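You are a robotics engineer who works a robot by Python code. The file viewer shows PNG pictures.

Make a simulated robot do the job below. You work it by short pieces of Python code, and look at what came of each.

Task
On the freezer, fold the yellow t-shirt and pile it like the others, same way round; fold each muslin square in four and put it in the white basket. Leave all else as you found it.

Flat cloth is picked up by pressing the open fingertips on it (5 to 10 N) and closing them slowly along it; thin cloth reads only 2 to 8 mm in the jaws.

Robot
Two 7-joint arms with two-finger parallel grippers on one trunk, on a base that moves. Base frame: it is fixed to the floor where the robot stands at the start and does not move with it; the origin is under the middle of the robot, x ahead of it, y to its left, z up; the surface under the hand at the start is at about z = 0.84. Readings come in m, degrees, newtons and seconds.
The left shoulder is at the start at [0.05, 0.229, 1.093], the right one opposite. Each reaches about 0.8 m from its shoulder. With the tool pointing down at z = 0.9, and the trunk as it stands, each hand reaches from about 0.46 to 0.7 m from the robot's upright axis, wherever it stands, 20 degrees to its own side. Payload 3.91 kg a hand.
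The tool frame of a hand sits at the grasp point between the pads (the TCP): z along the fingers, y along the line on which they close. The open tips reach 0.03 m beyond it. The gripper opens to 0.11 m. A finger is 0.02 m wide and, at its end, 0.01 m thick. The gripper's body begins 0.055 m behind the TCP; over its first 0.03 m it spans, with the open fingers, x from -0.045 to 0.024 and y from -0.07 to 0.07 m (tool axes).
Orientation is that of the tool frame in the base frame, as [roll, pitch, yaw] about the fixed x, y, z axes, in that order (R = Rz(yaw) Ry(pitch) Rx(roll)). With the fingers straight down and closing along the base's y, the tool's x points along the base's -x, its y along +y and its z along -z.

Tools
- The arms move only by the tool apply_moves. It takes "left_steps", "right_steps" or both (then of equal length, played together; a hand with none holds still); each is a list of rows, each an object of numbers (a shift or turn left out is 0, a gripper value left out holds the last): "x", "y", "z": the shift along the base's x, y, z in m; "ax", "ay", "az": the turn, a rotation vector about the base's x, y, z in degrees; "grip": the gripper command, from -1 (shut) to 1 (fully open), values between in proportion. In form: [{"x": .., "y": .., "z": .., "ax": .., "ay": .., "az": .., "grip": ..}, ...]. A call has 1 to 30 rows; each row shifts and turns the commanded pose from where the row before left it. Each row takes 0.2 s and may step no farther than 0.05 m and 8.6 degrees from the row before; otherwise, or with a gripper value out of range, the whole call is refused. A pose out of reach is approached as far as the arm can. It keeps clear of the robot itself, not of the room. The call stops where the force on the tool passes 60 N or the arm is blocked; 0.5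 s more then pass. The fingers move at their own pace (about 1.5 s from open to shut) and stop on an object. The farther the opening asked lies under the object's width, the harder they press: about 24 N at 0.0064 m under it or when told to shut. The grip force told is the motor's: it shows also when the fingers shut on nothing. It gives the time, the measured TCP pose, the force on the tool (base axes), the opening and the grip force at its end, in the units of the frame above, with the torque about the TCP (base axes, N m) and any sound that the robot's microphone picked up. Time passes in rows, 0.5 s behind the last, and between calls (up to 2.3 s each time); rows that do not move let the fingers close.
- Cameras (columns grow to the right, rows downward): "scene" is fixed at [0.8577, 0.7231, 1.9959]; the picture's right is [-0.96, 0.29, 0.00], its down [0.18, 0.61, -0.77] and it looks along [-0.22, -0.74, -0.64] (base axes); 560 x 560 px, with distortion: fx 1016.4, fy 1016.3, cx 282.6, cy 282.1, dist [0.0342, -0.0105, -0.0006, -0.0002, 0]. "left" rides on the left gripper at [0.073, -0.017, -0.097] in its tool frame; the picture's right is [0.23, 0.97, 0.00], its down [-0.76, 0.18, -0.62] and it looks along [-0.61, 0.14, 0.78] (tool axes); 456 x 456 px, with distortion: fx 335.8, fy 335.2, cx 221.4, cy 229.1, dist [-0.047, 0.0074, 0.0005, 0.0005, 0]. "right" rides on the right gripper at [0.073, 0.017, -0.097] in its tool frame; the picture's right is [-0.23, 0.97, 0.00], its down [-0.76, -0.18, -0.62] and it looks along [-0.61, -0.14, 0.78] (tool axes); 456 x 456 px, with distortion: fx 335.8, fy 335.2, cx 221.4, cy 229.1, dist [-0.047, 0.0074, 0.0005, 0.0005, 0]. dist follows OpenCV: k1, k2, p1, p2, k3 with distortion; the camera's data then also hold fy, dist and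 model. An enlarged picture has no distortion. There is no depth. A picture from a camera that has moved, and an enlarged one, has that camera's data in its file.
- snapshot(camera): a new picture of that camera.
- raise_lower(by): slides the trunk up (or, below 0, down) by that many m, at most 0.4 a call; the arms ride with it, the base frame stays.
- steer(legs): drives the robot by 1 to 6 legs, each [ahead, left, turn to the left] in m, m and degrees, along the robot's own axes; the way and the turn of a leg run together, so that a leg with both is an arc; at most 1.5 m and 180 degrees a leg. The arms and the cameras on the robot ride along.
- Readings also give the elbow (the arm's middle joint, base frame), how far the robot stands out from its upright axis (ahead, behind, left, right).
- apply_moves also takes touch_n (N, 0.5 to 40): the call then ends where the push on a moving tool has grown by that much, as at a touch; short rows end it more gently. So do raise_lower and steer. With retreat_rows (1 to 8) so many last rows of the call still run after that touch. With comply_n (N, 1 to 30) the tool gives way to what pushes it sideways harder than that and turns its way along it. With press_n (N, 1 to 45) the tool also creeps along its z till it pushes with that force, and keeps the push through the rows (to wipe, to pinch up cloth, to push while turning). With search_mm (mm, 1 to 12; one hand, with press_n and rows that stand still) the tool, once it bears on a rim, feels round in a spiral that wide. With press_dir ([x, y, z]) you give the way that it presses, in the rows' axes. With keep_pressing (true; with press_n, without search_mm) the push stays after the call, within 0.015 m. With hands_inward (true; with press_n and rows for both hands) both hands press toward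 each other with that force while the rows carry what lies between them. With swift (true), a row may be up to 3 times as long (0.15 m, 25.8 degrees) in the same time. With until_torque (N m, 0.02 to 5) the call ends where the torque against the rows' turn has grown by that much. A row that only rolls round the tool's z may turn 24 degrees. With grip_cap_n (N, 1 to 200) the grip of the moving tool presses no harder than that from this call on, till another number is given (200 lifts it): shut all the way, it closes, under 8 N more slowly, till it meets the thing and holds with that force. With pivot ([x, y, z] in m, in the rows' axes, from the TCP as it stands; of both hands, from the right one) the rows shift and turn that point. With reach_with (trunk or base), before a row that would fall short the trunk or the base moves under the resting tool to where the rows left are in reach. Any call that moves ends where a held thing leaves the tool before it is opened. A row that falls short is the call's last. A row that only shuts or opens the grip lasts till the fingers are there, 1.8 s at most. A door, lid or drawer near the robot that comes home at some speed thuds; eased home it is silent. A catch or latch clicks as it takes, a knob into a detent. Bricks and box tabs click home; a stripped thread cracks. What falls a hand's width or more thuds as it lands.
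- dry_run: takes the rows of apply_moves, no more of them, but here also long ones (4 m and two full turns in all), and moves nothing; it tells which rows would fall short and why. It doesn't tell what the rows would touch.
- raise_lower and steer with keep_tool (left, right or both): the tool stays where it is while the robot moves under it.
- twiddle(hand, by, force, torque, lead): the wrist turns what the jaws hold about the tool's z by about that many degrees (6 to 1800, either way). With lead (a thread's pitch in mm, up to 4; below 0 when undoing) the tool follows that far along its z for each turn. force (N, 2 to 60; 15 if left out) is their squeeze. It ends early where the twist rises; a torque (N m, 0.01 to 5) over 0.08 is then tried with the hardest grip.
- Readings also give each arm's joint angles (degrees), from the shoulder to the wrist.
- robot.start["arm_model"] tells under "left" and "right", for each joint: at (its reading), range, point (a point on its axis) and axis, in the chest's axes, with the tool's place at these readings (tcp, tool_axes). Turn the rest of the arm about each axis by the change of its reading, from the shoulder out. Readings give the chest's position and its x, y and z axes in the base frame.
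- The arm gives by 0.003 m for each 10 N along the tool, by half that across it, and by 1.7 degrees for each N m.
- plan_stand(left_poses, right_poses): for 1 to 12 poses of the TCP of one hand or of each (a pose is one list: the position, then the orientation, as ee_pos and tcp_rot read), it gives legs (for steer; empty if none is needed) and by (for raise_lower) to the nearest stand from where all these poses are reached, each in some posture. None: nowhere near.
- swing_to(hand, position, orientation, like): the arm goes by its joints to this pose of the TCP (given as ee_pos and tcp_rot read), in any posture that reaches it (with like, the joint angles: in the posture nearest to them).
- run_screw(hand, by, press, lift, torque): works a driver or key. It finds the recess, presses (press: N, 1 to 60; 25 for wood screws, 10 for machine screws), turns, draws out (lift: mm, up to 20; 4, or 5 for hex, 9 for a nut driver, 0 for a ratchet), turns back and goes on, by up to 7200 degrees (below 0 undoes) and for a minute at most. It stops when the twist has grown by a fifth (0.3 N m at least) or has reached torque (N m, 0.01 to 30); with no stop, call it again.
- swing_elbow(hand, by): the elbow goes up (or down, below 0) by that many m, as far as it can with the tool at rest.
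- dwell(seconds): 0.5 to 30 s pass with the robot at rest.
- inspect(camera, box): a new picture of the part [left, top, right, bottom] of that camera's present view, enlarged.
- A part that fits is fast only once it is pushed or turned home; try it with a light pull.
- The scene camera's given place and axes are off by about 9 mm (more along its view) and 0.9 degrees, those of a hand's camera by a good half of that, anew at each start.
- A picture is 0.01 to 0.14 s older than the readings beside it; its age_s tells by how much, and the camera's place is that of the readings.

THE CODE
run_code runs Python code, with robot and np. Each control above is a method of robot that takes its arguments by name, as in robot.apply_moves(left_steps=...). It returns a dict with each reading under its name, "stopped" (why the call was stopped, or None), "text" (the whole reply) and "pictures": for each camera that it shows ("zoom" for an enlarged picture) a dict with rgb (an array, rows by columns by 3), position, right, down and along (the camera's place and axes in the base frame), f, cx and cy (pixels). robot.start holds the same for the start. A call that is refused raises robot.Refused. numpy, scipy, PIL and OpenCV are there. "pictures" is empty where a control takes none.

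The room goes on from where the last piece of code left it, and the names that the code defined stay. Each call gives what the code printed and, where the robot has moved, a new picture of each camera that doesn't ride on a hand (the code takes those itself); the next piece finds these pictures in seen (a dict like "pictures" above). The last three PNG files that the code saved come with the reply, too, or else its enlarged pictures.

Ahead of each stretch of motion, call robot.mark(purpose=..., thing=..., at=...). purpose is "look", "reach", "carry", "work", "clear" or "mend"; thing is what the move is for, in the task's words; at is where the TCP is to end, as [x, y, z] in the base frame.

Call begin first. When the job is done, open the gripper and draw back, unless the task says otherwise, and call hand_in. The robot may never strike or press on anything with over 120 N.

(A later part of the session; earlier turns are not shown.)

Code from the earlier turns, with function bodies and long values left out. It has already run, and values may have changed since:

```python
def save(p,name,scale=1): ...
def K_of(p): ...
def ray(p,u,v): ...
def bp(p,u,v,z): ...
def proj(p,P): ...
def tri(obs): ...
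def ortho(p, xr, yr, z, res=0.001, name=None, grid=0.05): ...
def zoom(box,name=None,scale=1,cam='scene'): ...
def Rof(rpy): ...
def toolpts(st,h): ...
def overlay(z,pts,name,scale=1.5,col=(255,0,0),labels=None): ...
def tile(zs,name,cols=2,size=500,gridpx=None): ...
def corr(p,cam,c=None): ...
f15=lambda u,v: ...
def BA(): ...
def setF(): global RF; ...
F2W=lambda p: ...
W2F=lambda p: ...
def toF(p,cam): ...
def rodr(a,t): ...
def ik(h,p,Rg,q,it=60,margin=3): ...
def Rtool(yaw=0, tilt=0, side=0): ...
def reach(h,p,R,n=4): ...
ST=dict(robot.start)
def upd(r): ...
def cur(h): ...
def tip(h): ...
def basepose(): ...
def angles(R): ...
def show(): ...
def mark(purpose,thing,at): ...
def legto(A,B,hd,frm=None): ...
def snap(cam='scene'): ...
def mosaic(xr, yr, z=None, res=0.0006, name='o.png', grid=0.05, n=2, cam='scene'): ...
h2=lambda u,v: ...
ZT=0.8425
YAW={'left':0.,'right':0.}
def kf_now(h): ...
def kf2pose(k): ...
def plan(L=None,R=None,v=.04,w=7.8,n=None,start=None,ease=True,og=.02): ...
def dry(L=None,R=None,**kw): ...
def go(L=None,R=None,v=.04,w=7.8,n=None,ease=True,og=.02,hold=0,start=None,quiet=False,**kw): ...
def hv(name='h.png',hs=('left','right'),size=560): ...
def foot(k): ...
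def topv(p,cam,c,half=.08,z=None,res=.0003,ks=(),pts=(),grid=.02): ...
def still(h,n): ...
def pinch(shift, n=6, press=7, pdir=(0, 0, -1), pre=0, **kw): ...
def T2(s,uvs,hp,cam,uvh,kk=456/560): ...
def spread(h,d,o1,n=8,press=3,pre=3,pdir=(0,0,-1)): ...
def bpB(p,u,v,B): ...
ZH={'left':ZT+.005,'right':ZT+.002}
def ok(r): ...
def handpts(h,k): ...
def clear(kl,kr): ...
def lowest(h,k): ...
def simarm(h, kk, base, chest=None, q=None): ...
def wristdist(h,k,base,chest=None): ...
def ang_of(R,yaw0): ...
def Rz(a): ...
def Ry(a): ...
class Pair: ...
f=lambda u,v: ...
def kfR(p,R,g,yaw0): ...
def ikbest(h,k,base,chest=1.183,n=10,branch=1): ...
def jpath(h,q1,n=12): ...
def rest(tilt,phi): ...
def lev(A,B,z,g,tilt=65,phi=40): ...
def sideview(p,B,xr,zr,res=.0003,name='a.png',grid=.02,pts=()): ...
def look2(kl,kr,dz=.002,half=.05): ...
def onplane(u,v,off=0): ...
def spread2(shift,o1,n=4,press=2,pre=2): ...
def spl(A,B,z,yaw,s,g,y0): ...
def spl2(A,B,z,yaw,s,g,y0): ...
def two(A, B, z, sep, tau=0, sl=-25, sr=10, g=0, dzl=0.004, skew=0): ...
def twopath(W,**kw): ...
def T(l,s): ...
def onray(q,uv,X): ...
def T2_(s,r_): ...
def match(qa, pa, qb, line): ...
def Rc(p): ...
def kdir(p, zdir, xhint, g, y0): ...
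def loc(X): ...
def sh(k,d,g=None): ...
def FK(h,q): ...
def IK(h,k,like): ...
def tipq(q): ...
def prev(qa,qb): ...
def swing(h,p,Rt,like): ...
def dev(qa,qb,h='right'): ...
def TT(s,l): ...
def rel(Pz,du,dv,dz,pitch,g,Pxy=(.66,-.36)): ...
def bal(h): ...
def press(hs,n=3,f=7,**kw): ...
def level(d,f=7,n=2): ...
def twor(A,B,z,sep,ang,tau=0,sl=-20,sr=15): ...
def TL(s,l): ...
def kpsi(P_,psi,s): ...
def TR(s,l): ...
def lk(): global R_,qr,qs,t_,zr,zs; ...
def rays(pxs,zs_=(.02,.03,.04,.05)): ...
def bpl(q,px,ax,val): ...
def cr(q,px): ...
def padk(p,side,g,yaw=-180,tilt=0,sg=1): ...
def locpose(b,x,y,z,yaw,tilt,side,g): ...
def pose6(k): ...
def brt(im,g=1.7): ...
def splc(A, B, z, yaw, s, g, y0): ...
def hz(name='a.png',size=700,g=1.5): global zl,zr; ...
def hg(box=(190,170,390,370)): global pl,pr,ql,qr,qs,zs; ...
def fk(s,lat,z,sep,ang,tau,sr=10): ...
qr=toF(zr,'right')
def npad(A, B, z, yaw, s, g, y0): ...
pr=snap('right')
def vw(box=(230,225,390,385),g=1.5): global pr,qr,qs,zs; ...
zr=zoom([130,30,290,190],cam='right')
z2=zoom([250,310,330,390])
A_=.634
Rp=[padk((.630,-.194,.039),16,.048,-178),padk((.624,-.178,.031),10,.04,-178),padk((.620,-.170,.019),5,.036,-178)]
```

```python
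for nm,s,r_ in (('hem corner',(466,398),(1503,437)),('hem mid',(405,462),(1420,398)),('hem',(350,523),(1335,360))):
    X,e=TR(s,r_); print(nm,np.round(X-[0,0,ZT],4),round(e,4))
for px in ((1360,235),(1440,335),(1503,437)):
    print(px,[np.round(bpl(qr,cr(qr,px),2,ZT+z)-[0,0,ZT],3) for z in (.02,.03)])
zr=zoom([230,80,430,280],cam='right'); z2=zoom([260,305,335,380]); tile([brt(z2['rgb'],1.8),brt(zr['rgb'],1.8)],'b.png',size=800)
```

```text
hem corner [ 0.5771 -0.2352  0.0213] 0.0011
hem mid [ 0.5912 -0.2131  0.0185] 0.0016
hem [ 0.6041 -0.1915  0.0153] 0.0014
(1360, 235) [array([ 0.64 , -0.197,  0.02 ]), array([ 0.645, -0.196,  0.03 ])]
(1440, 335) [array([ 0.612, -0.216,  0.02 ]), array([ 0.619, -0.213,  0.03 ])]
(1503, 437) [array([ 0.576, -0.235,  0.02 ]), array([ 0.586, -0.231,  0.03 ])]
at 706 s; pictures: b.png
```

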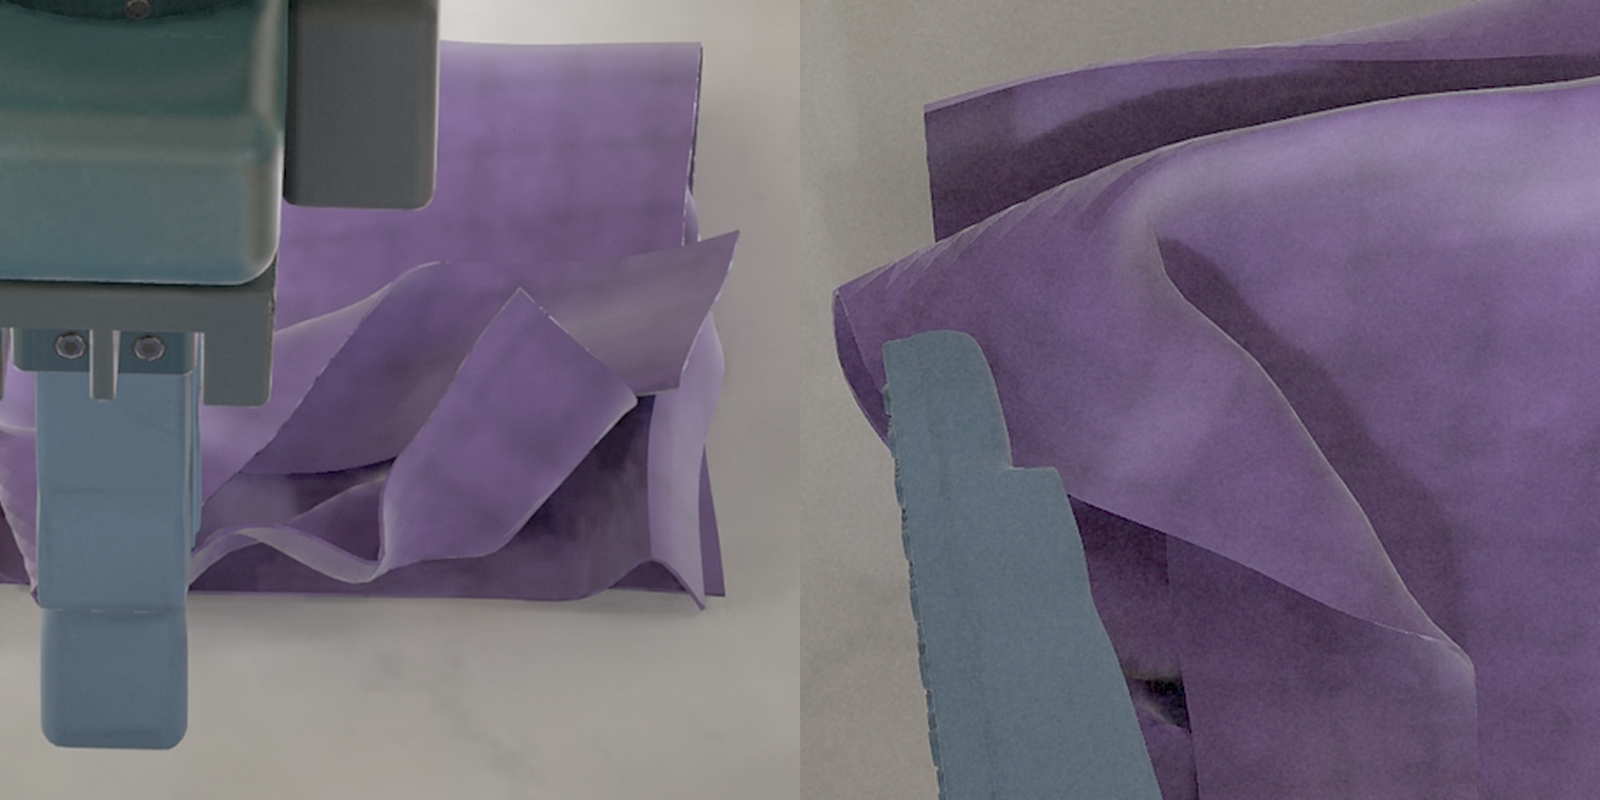

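```python
Rp=[padk((.612,-.183,.046),12,.044,-178),padk((.590,-.228,.05),24,.06,-178),padk((.573,-.251,.034),29,.07,-178),padk((.570,-.250,.0155),30,.07,-178)]
mark('work','purple muslin square',Rp[-1][:3])
r=go(R=Rp,v=.016,hold=0)
vw((225,265,355,395))
```

```text
t 708.6 stopped None base [ 0.162 -0.121 -0.3  ] chest 1.1838 out [0.51, 0.3, 0.58, 0.52]
  left tip [0.4283 0.0599 0.9906] ang [ 89.9  -4.  -14.8] F [0.6 0.1 0.2] w 0.0322 gf 0.0 q [124.7, 69.3, -122.1, 143.5, -73.1, 68.7, -22.5] el [0.33 0.39 1.25]
  right tip [ 0.5684 -0.2192  0.8752] ang [-178.2   -0.2   29.6] F [ 0.5 -0.7 -0.2] w 0.0702 gf 0.0 q [82.0, 49.9, -102.6, 111.7, -84.9, 49.1, 53.4] el [ 0.42 -0.58  1.15]
at 709 s; pictures: scene, a.png
```

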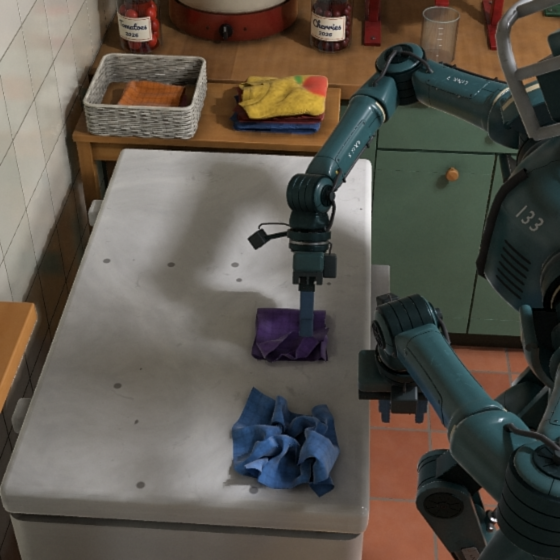

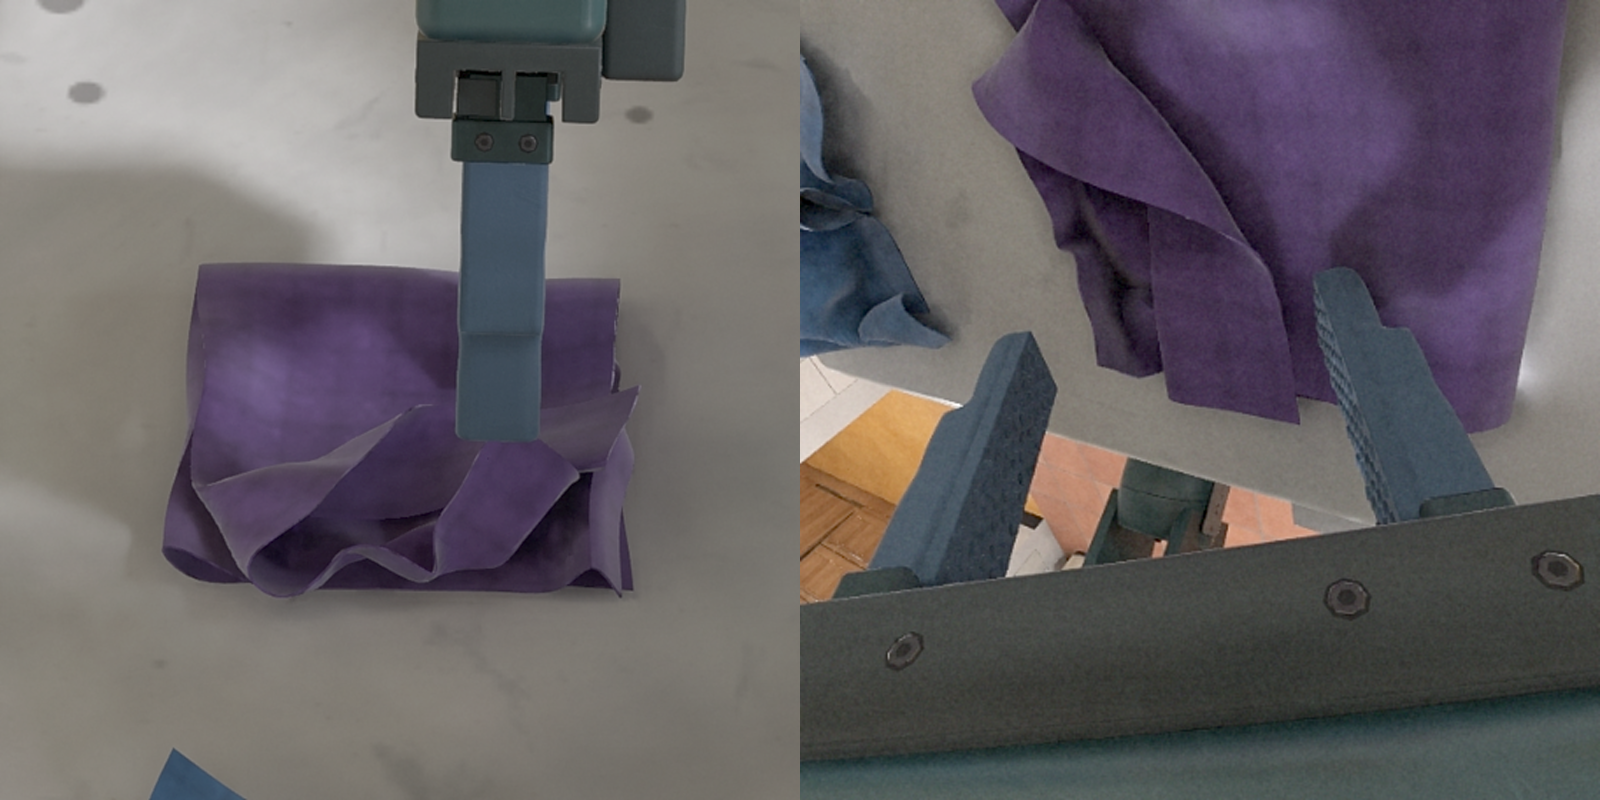

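```python
Rp=[padk((.569,-.230,.0165),30,.07,-178),padk((.568,-.221,.026),30,.07,-178),padk((.566,-.208,.035),27,.066,-178)]
r=go(R=Rp,v=.008,hold=0)
vw((225,265,355,395))
```

```text
t 710.4 stopped None base [ 0.162 -0.121 -0.3  ] chest 1.1861 out [0.5, 0.3, 0.58, 0.49]
  left tip [0.4285 0.06   0.9905] ang [ 89.9  -4.  -14.8] F [0.7 0.3 0.1] w 0.0322 gf 0.1 q [124.4, 69.3, -122.4, 143.6, -73.6, 68.5, -22.4] el [0.33 0.39 1.25]
  right tip [ 0.5652 -0.1788  0.8928] ang [-1.78e+02 -1.00e-01  2.72e+01] F [ 0.4 -0.7 -0.4] w 0.0671 gf 0.1 q [85.5, 42.5, -103.2, 112.5, -88.4, 51.0, 64.1] el [ 0.45 -0.55  1.16]
at 710 s; pictures: scene, a.png
```

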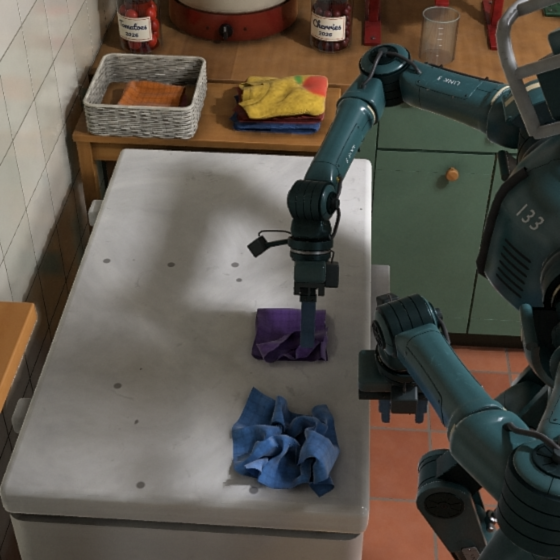

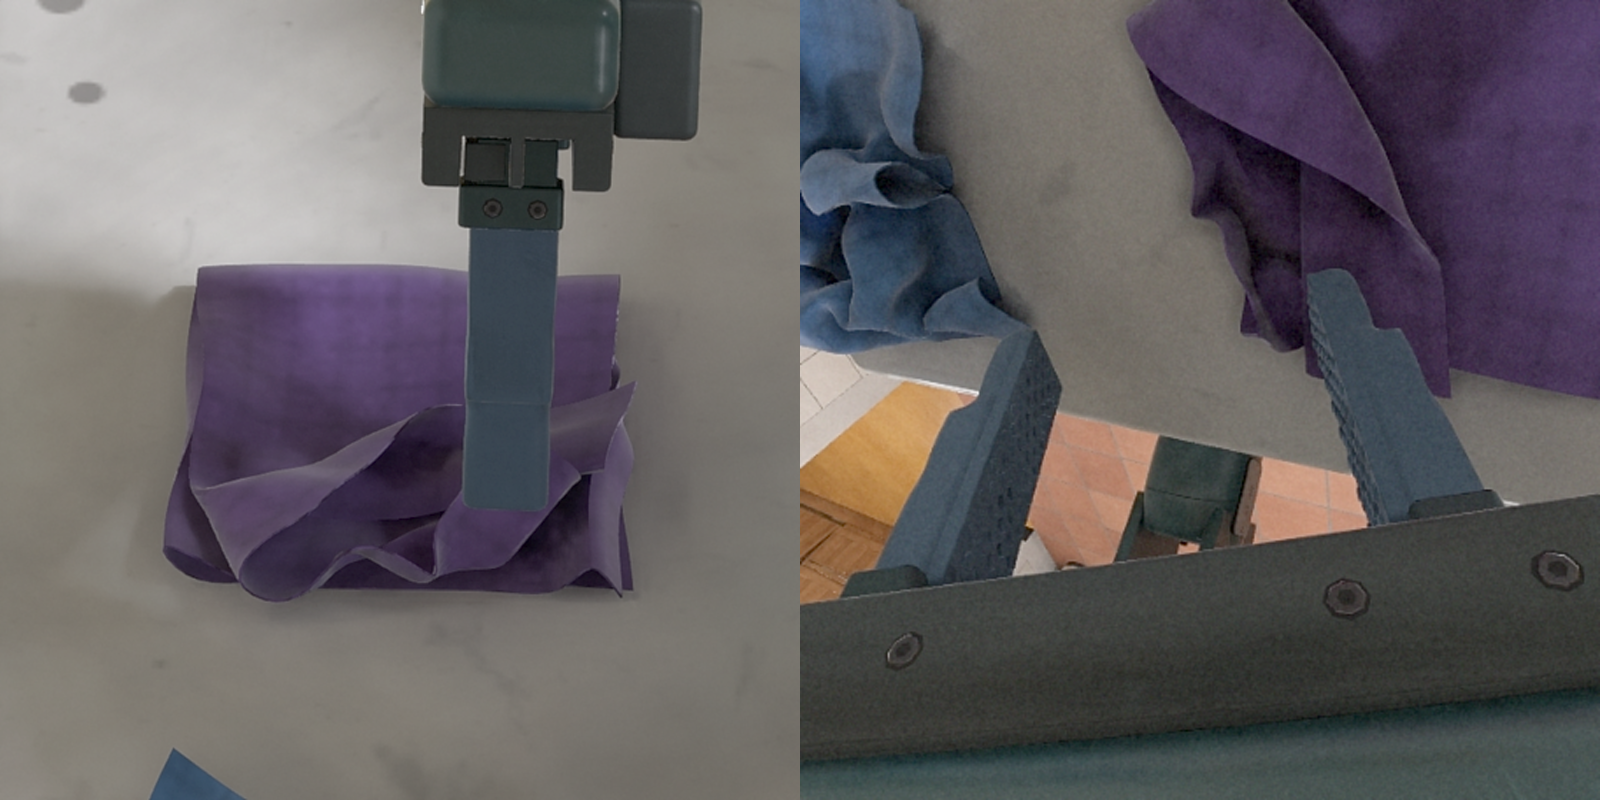

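```python
kp=np.array([.596,-.281,ZT+.04,-180,0,2.6,.046])
Rp=[[.575,-.205,ZT+.066,-179,0,19,.06],[.59,-.255,ZT+.058,-180,0,8,.05],kp]
mark('reach','purple muslin square',kp[:3])
r=go(R=Rp,v=.025,hold=2,grip_cap_n=200)
M0={'right':(np.array(ST['right_moment']),np.array(ST['right_wrist_force']))}
vw((225,265,355,395))
a=topv(pr,'right',(.596,-.25),half=.1,z=ZH['right']+.009,res=.00025,grid=.01,ks=[sh(kp,[0,0,-.03])]); save({'rgb':brt(a,1.6)},'b.png',1)
```

```text
t 712.1 stopped None base [ 0.162 -0.121 -0.3  ] chest 1.188 out [0.53, 0.3, 0.58, 0.48]
  left tip [0.4282 0.0598 0.9904] ang [ 89.9  -4.1 -14.8] F [0.4 0.3 0. ] w 0.0322 gf 0.1 q [124.1, 69.3, -122.6, 143.6, -74.0, 68.2, -22.4] el [0.33 0.39 1.25]
  right tip [ 0.5959 -0.282   0.8823] ang [-179.9    0.3    2.5] F [ 0.3 -0.7 -0.5] w 0.0472 gf 0.0 q [93.3, 41.1, -110.1, 106.9, -92.1, 69.8, 65.1] el [ 0.46 -0.54  1.19]
at 712 s; pictures: scene, a.png, b.png
```

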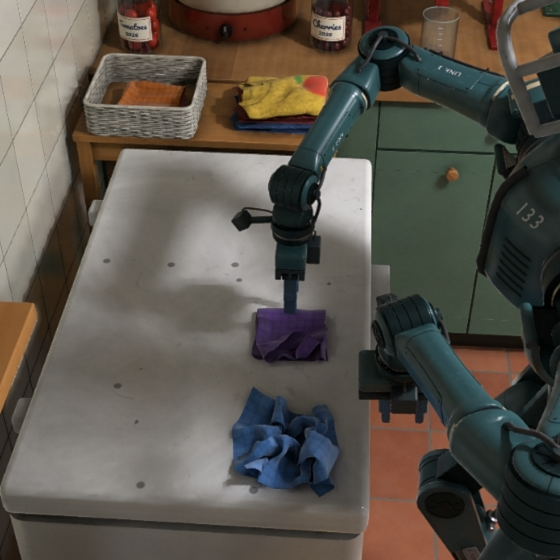

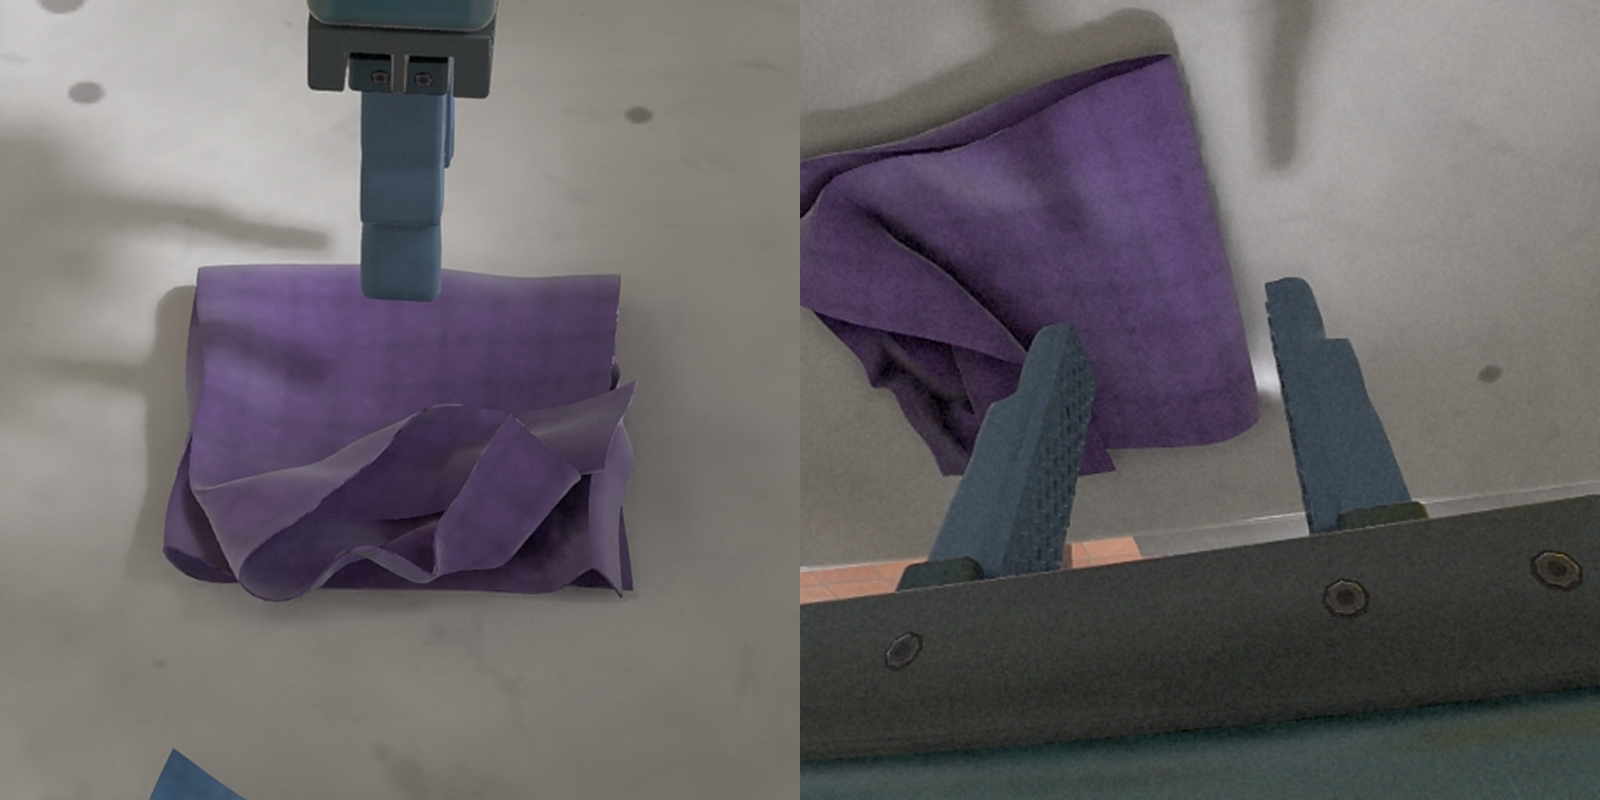

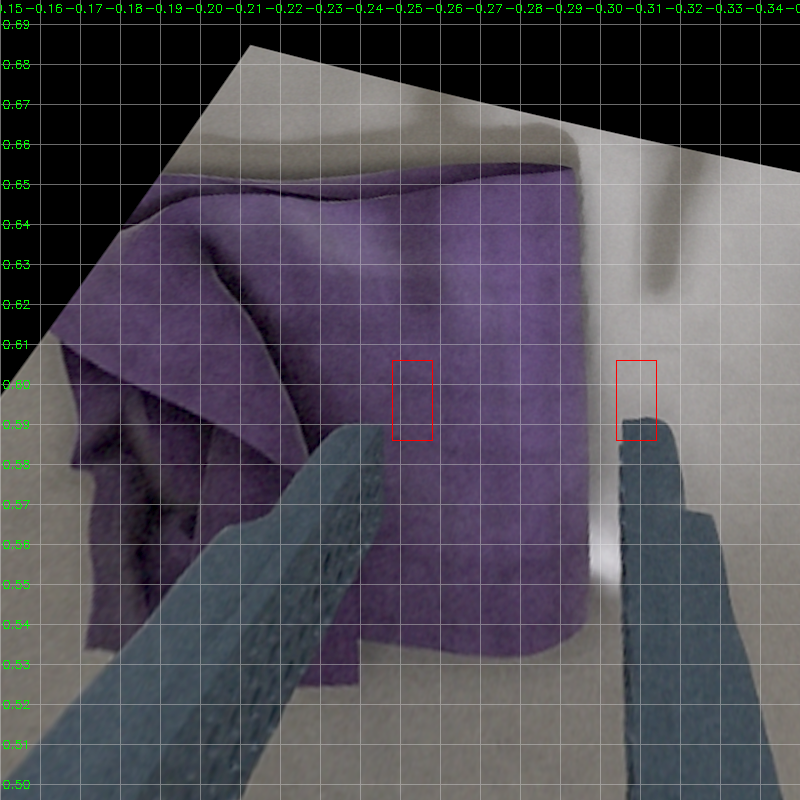

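```python
kq=np.array([.596,-.282,.851,-180,0,2.7,.044])
r=go(R=[kq],v=.01,quiet=True)
r=press(['right'],n=5,f=7); show(); o=bal('right')
if o[0]<-.02: o=level({'right':-.7},n=2)
zr=zoom([60,20,360,320],cam='right'); zs=zoom([230,275,350,395]); tile([brt(zs['rgb'],1.5),brt(zr['rgb'],1.5)],'a.png',size=750)
```

```text
t 714.7 stopped None base [ 0.162 -0.121 -0.3  ] chest 1.188 out [0.53, 0.3, 0.58, 0.48]
  left tip [0.4278 0.0599 0.9904] ang [ 89.9  -4.  -14.8] F [0.4 0.1 0. ] w 0.0322 gf 0.0 q [124.0, 69.3, -122.6, 143.6, -74.1, 68.2, -22.4] el [0.33 0.39 1.25]
  right tip [ 0.5962 -0.2813  0.8468] ang [-179.8   -0.     2.6] F [-0.9 -1.9  6.9] w 0.0441 gf 0.1 q [89.0, 39.6, -111.4, 104.1, -95.2, 66.6, 64.9] el [ 0.46 -0.54  1.18]
right Fz 7.4 centre of pressure along tool y 0.0123 finger at 0.027 y [ 0.   -1.   -0.05]
at 715 s; pictures: scene, a.png
```

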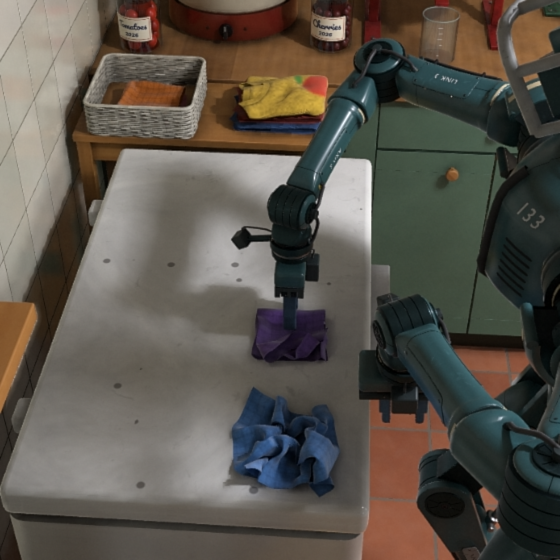

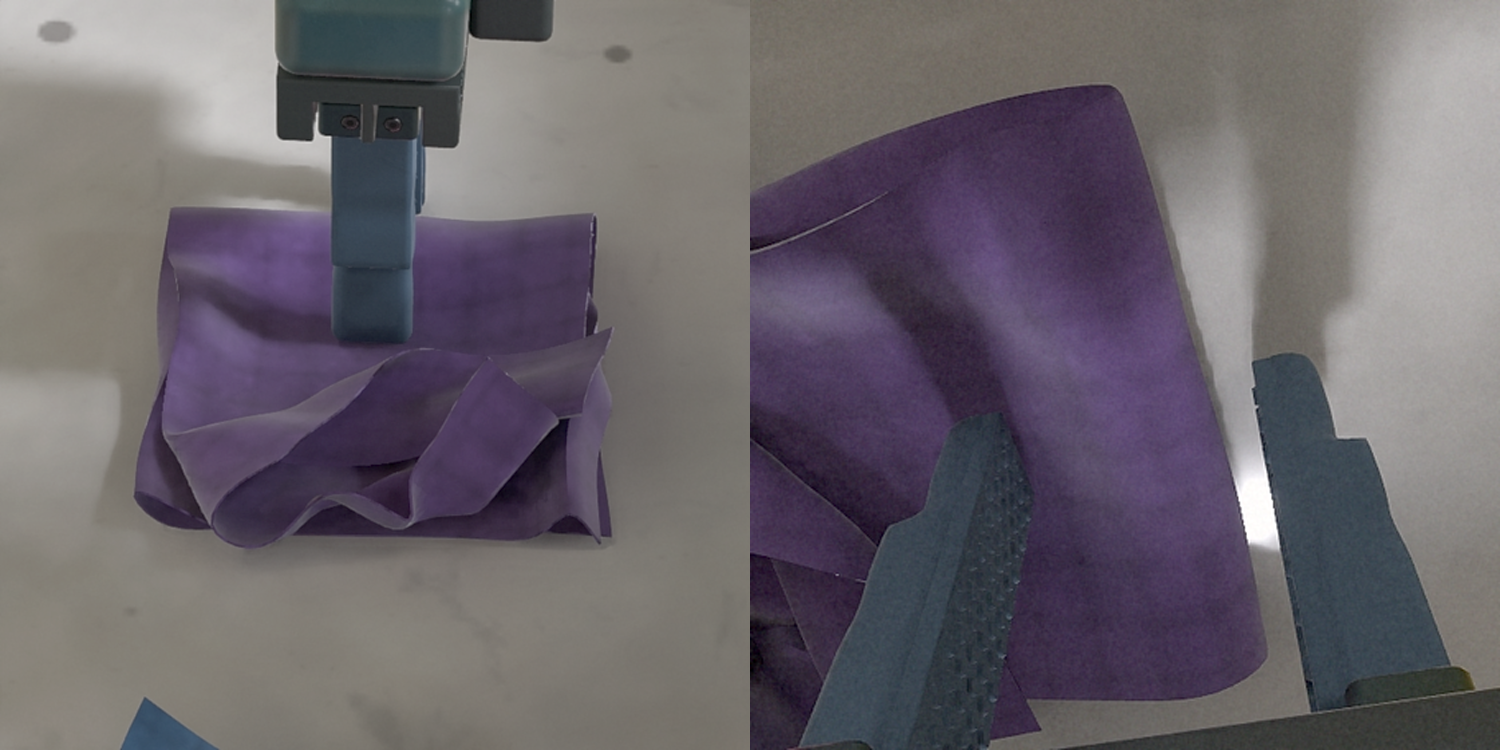

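```python
r=pinch({'right':(0,.018)},n=8,press=7)
z1=zoom([60,20,360,320],cam='right'); z0=zoom([230,275,350,395])
r=upd(robot.apply_moves(right_steps=[dict(grip=-1)]*2,grip_cap_n=20)); show()
kn=kf_now('right'); kb=sh(kn,[0,.0,.024],0)
mark('carry','purple muslin square',kb[:3])
r=go(R=[kb],v=.01)
zr=zoom([60,20,360,320],cam='right'); zs=zoom([230,275,350,395]); tile([brt(z['rgb'],1.5) for z in (z0,z1,zs,zr)],'a.png',cols=2,size=640)
```

```text
t 716.9 stopped None base [ 0.162 -0.121 -0.3  ] chest 1.1881 out [0.53, 0.3, 0.58, 0.47]
  left tip [0.4279 0.0598 0.9908] ang [ 89.9  -4.  -14.8] F [0.5 0.4 0.1] w 0.0322 gf 0.1 q [124.1, 69.3, -122.6, 143.6, -74.0, 68.2, -22.4] el [0.33 0.39 1.25]
  right tip [ 0.5966 -0.2627  0.8475] ang [-179.9    0.2    2.9] F [-0.2 -2.4  8. ] w 0.0095 gf 23.8 q [88.6, 37.0, -110.7, 103.5, -95.4, 66.6, 67.1] el [ 0.47 -0.53  1.18]
t 717.4 stopped None base [ 0.162 -0.121 -0.3  ] chest 1.188 out [0.53, 0.3, 0.58, 0.47]
  left tip [0.4279 0.0598 0.9907] ang [ 89.9  -4.  -14.8] F [0.6 0.2 0.1] w 0.0322 gf 0.0 q [124.1, 69.3, -122.6, 143.6, -74.0, 68.2, -22.4] el [0.33 0.39 1.25]
  right tip [ 0.5966 -0.2627  0.8475] ang [-179.9    0.2    2.9] F [-0.2 -2.5  7.9] w 0.0095 gf 23.8 q [88.6, 37.0, -110.6, 103.5, -95.4, 66.6, 67.1] el [ 0.47 -0.53  1.18]
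t 718.5 stopped None base [ 0.162 -0.121 -0.3  ] chest 1.188 out [0.53, 0.3, 0.58, 0.47]
  left tip [0.4283 0.0599 0.9908] ang [ 89.9  -4.  -14.8] F [0.6 0.3 0.2] w 0.0322 gf 0.1 q [124.1, 69.3, -122.6, 143.6, -74.0, 68.2, -22.4] el [0.33 0.39 1.25]
  right tip [ 0.5956 -0.2632  0.8679] ang [179.9  -0.2   2.9] F [ 0.1 -0.7 -0.5] w 0.0027 gf 23.6 q [90.6, 37.9, -109.3, 104.9, -93.1, 69.0, 66.9] el [ 0.47 -0.53  1.18]
at 719 s; pictures: scene, a.png
```

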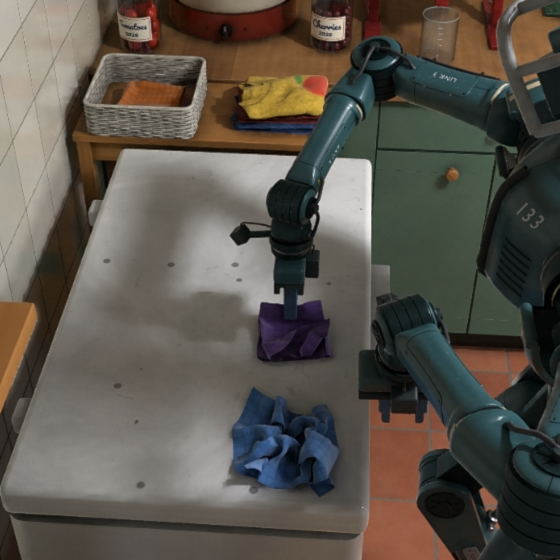

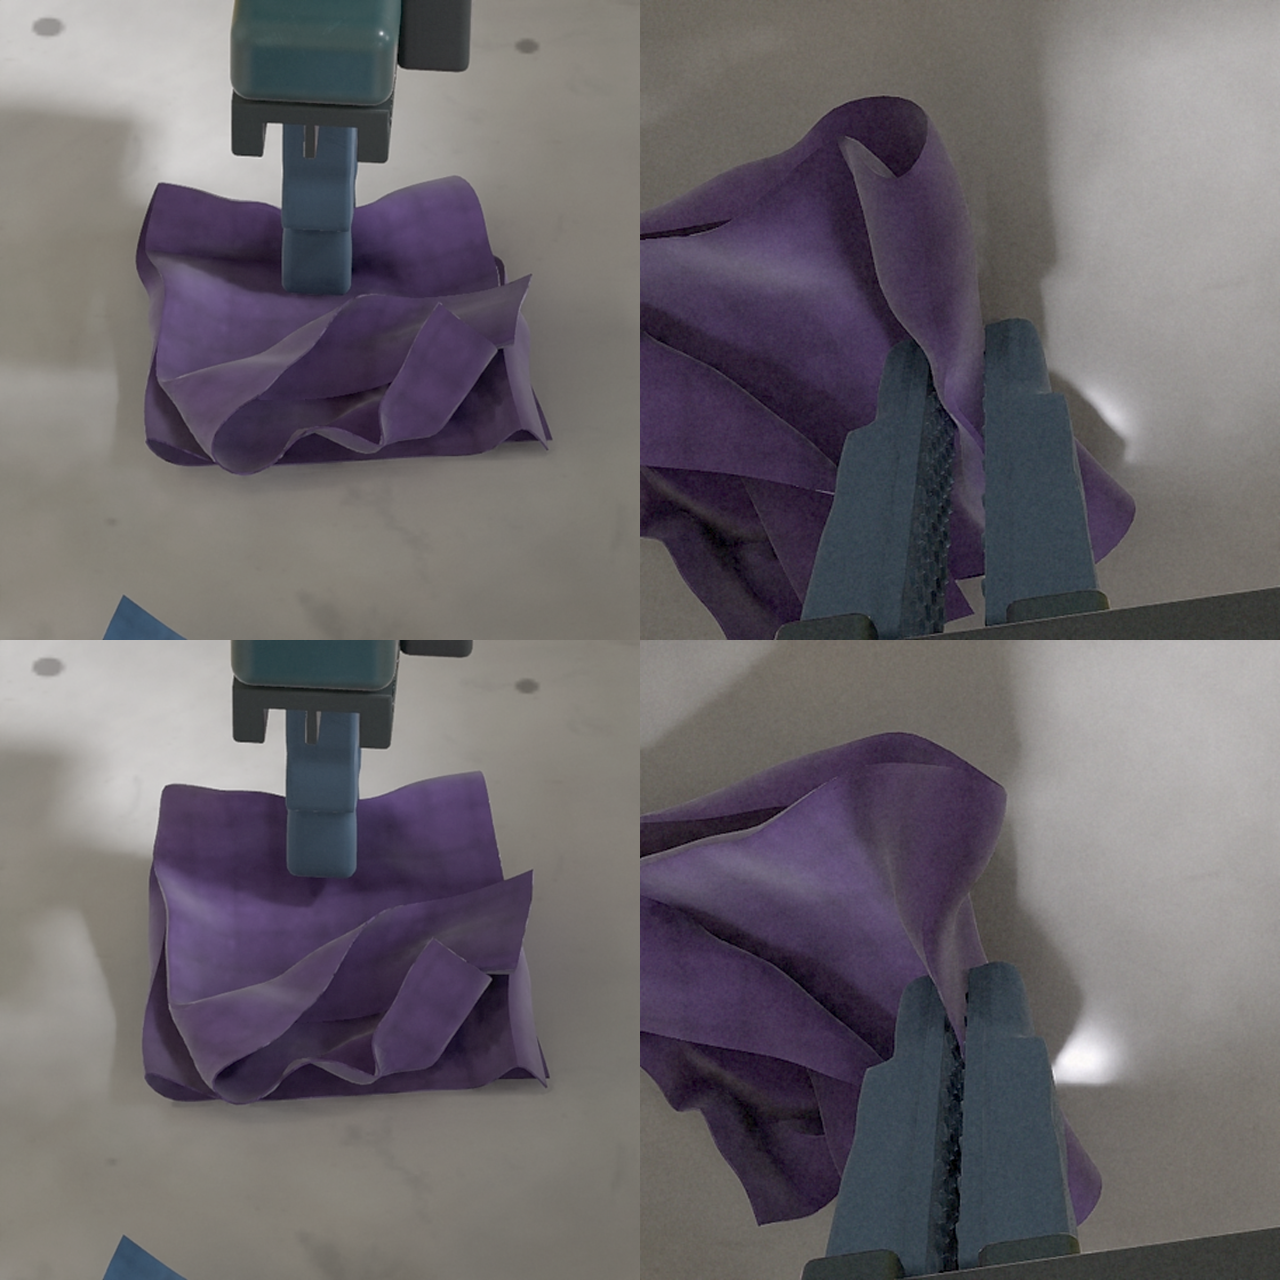

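```python
Rp=[[.596,-.262,ZT+.07,-180,1,2,0],[.597,-.272,ZT+.12,-180,3,3,0],[.60,-.29,ZT+.15,-180,5,5,0]]
mark('carry','purple muslin square',Rp[-1][:3])
r=go(R=Rp,v=.018,hold=3)
vw((215,210,365,360))
```

```text
t 721.4 stopped None base [ 0.162 -0.121 -0.3  ] chest 1.1882 out [0.52, 0.3, 0.58, 0.51]
  left tip [0.4284 0.0599 0.9906] ang [ 89.9  -4.  -14.8] F [0.3 0.2 0.4] w 0.0322 gf 0.1 q [124.1, 69.3, -122.6, 143.6, -74.0, 68.2, -22.4] el [0.33 0.39 1.25]
  right tip [ 0.6004 -0.2897  0.9925] ang [-179.7    5.2    4.7] F [ 0.2 -0.8 -0.6] w 0.0027 gf 24.4 q [103.8, 47.2, -102.4, 112.9, -85.0, 77.9, 64.3] el [ 0.43 -0.57  1.24]
at 721 s; pictures: scene, a.png
```

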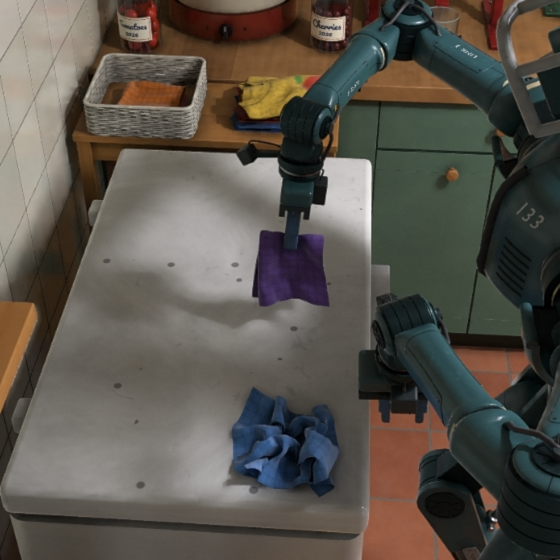

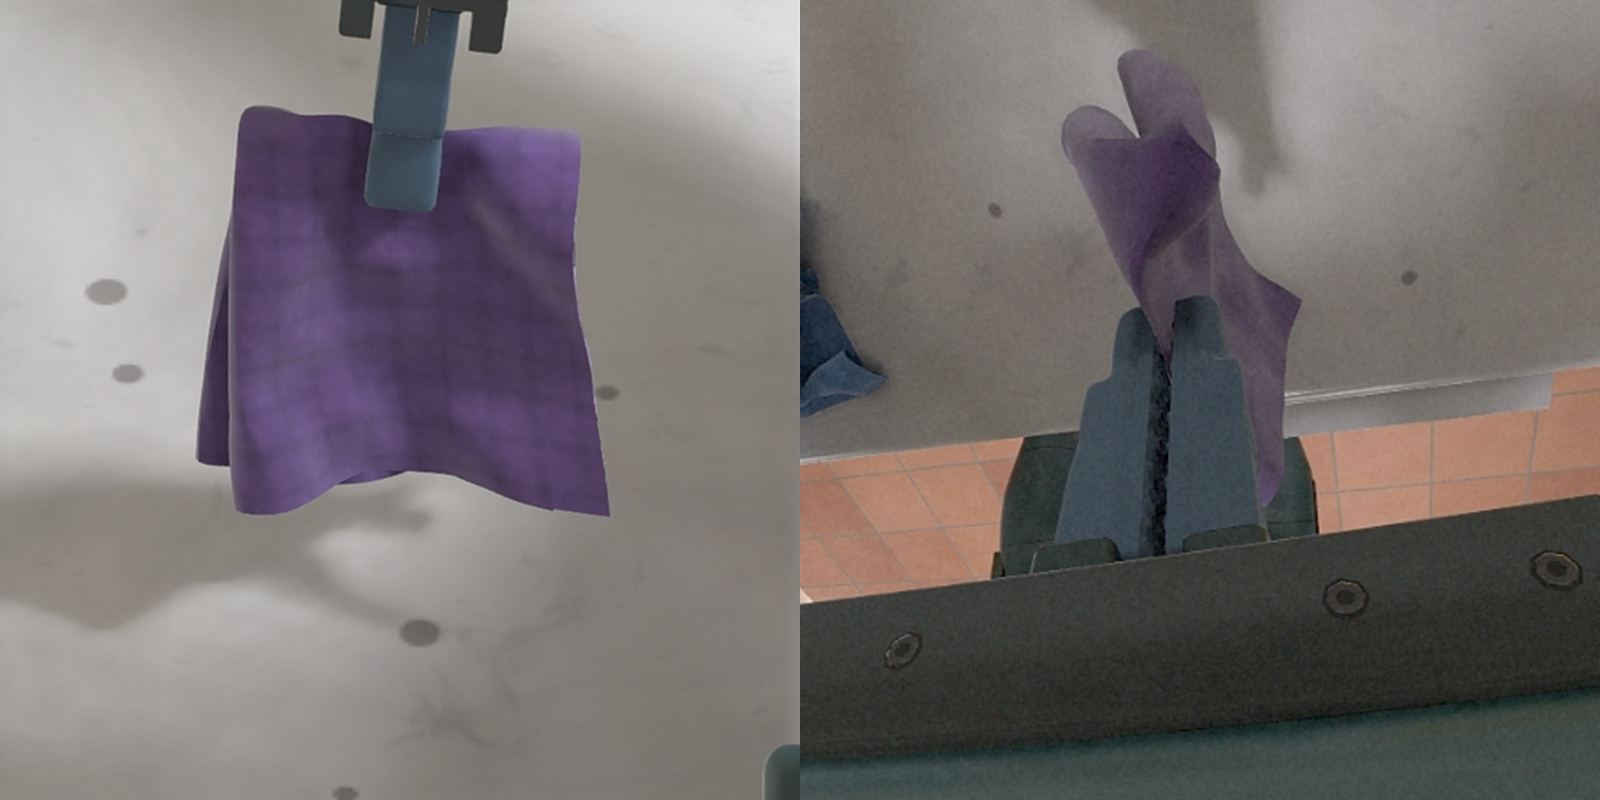

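```python
leg=legto(0.155,-0.757,55); print(leg)
h0=basepose()[2]
mark('carry','purple muslin square',[.54,-.49,ZT+.15])
r=upd(robot.steer(legs=[leg])); dh=basepose()[2]-h0
for h in YAW: YAW[h]+=dh
show(); print(r['stopped'],YAW)
Rp=[[.77,-.635,ZT+.16,-160,5,8,0],[.945,-.78,ZT+.158,-180,8,8,0],[.958,-.865,ZT+.145,-180,9,12,0],[.96,-.92,ZT+.112,-180,10,18,0]]
Rq=[[.96,-.962,ZT+.085,-180,11,20,0],[.96,-.99,ZT+.056,-180,12,20,0],[.96,-.996,ZT+.044,-180,12,18,0]]
r=dry(R=Rp+Rq,v=.035)
```

```text
[-0.31059499403469354, -0.5835643889927672, 55.3]
t 727.0 stopped None base [ 0.154 -0.756 54.4  ] chest 1.188 out [0.52, 0.3, 0.58, 0.51]
  left tip [ 0.1586 -0.4369  0.9912] ang [143.3   9.7 -11.9] F [0.1 0.  0.4] w 0.0322 gf 0.1 q [124.1, 69.3, -122.6, 143.6, -74.1, 68.2, -22.4] el [-0.17 -0.33  1.25]
  right tip [ 0.5437 -0.4975  0.993 ] ang [-125.    -0.8    7. ] F [ 0.7 -0.6 -0.4] w 0.0027 gf 24.6 q [103.8, 47.3, -102.4, 113.0, -84.9, 77.9, 64.3] el [ 0.67 -0.8   1.24]
None {'left': np.float64(144.7), 'right': np.float64(-125.3)}
N 23 every row is in reach
at 727 s; pictures: scene
```

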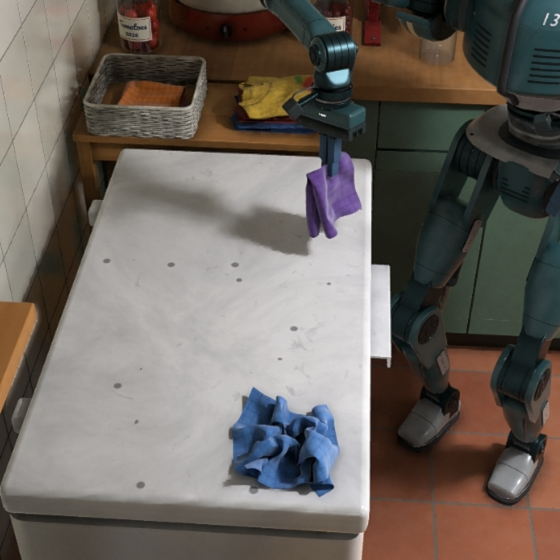

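```python
mark('carry','purple muslin square',Rq[-1][:3])
r=go(R=Rp[:2],v=.04,quiet=True); r=go(R=Rp[2:],v=.02)
vw((70,10,230,170))
```

```text
t 733.2 stopped None base [ 0.154 -0.755 54.4  ] chest 1.1882 out [0.36, 0.3, 0.58, 0.85]
  left tip [ 0.1587 -0.4361  0.9909] ang [143.3   9.7 -11.9] F [0.1 0.6 0.3] w 0.0322 gf 0.1 q [124.1, 69.3, -122.6, 143.6, -74.1, 68.2, -22.4] el [-0.17 -0.33  1.25]
  right tip [ 0.9598 -0.9187  0.955 ] ang [180.    9.9  17.9] F [ 0.7  0.1 -0.5] w 0.0027 gf 23.9 q [101.3, 93.7, -106.2, 51.2, -71.6, 72.5, 10.6] el [ 0.63 -1.03  1.18]
at 733 s; pictures: scene, a.png
```

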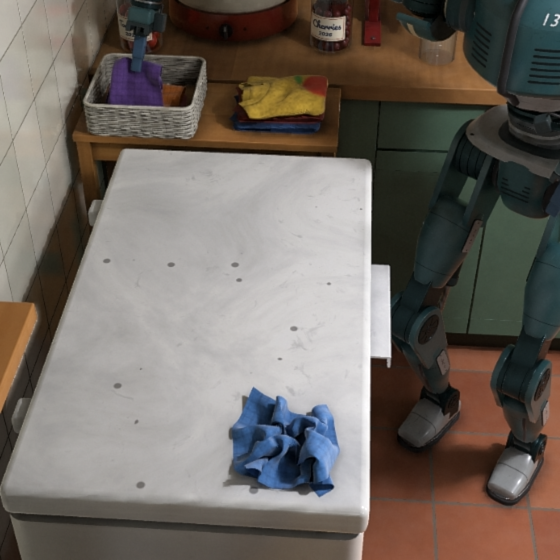

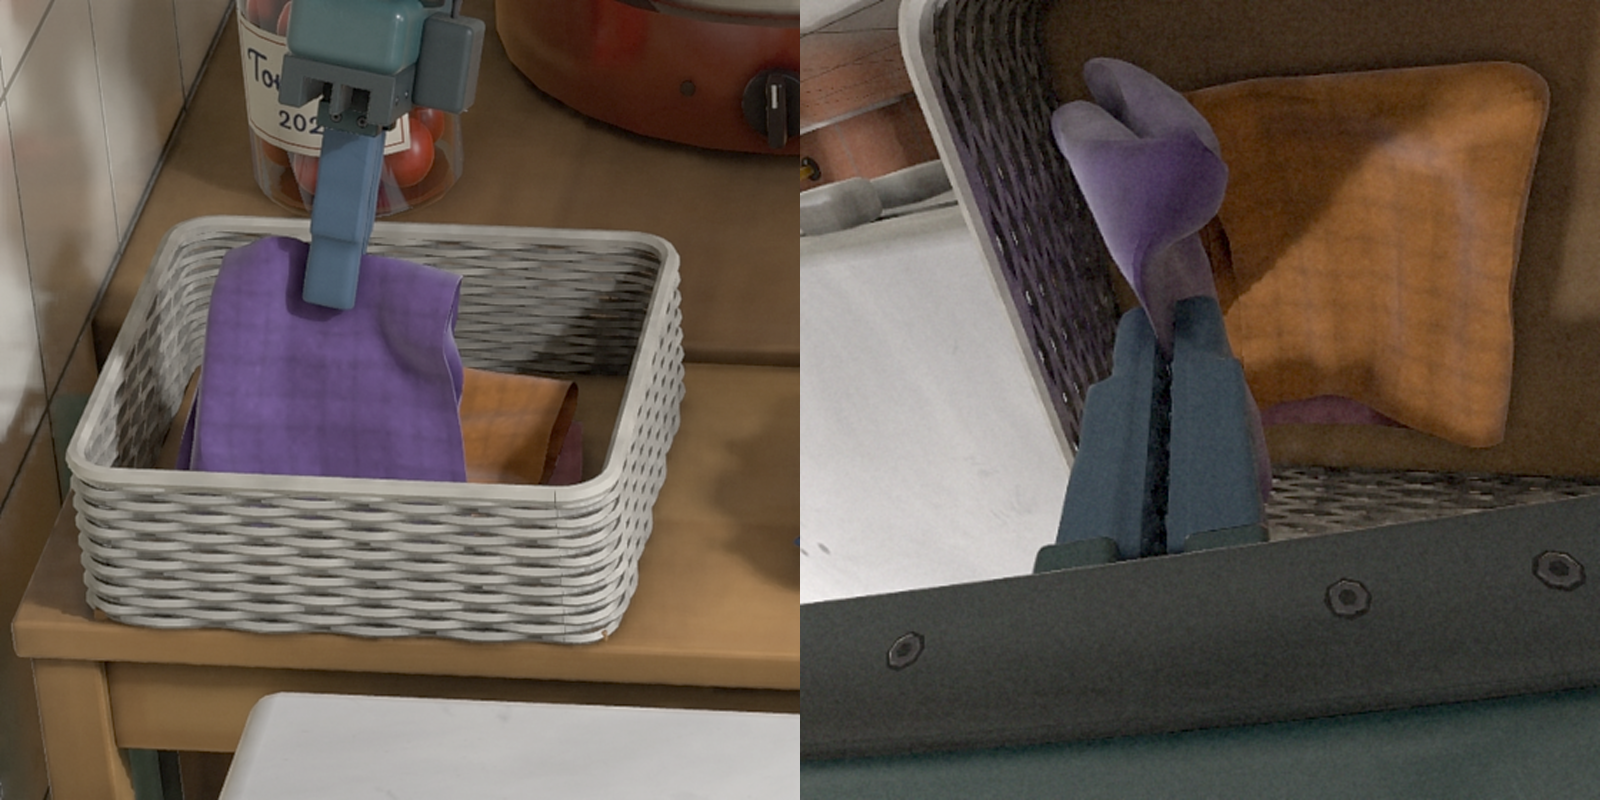

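```python
Rq=[[.957,-.955,ZT+.088,-180,11,20,0],[.955,-.977,ZT+.06,-180,12,20,0]]
r=go(R=Rq,v=.011,hold=1)
vw((70,10,230,170))
```

```text
t 735.4 stopped None base [ 0.154 -0.755 54.4  ] chest 1.1882 out [0.33, 0.3, 0.58, 0.88]
  left tip [ 0.1588 -0.4361  0.9909] ang [143.3   9.7 -11.9] F [-0.1  0.5  0.1] w 0.0322 gf 0.1 q [124.1, 69.3, -122.6, 143.6, -74.1, 68.2, -22.4] el [-0.17 -0.33  1.25]
  right tip [ 0.9557 -0.9766  0.9028] ang [-180.    11.6   20.1] F [ 0.7 -0.1 -0.3] w 0.0027 gf 23.7 q [95.6, 95.0, -117.4, 43.3, -52.2, 63.9, -5.0] el [ 0.62 -1.04  1.18]
at 735 s; pictures: scene, a.png
```

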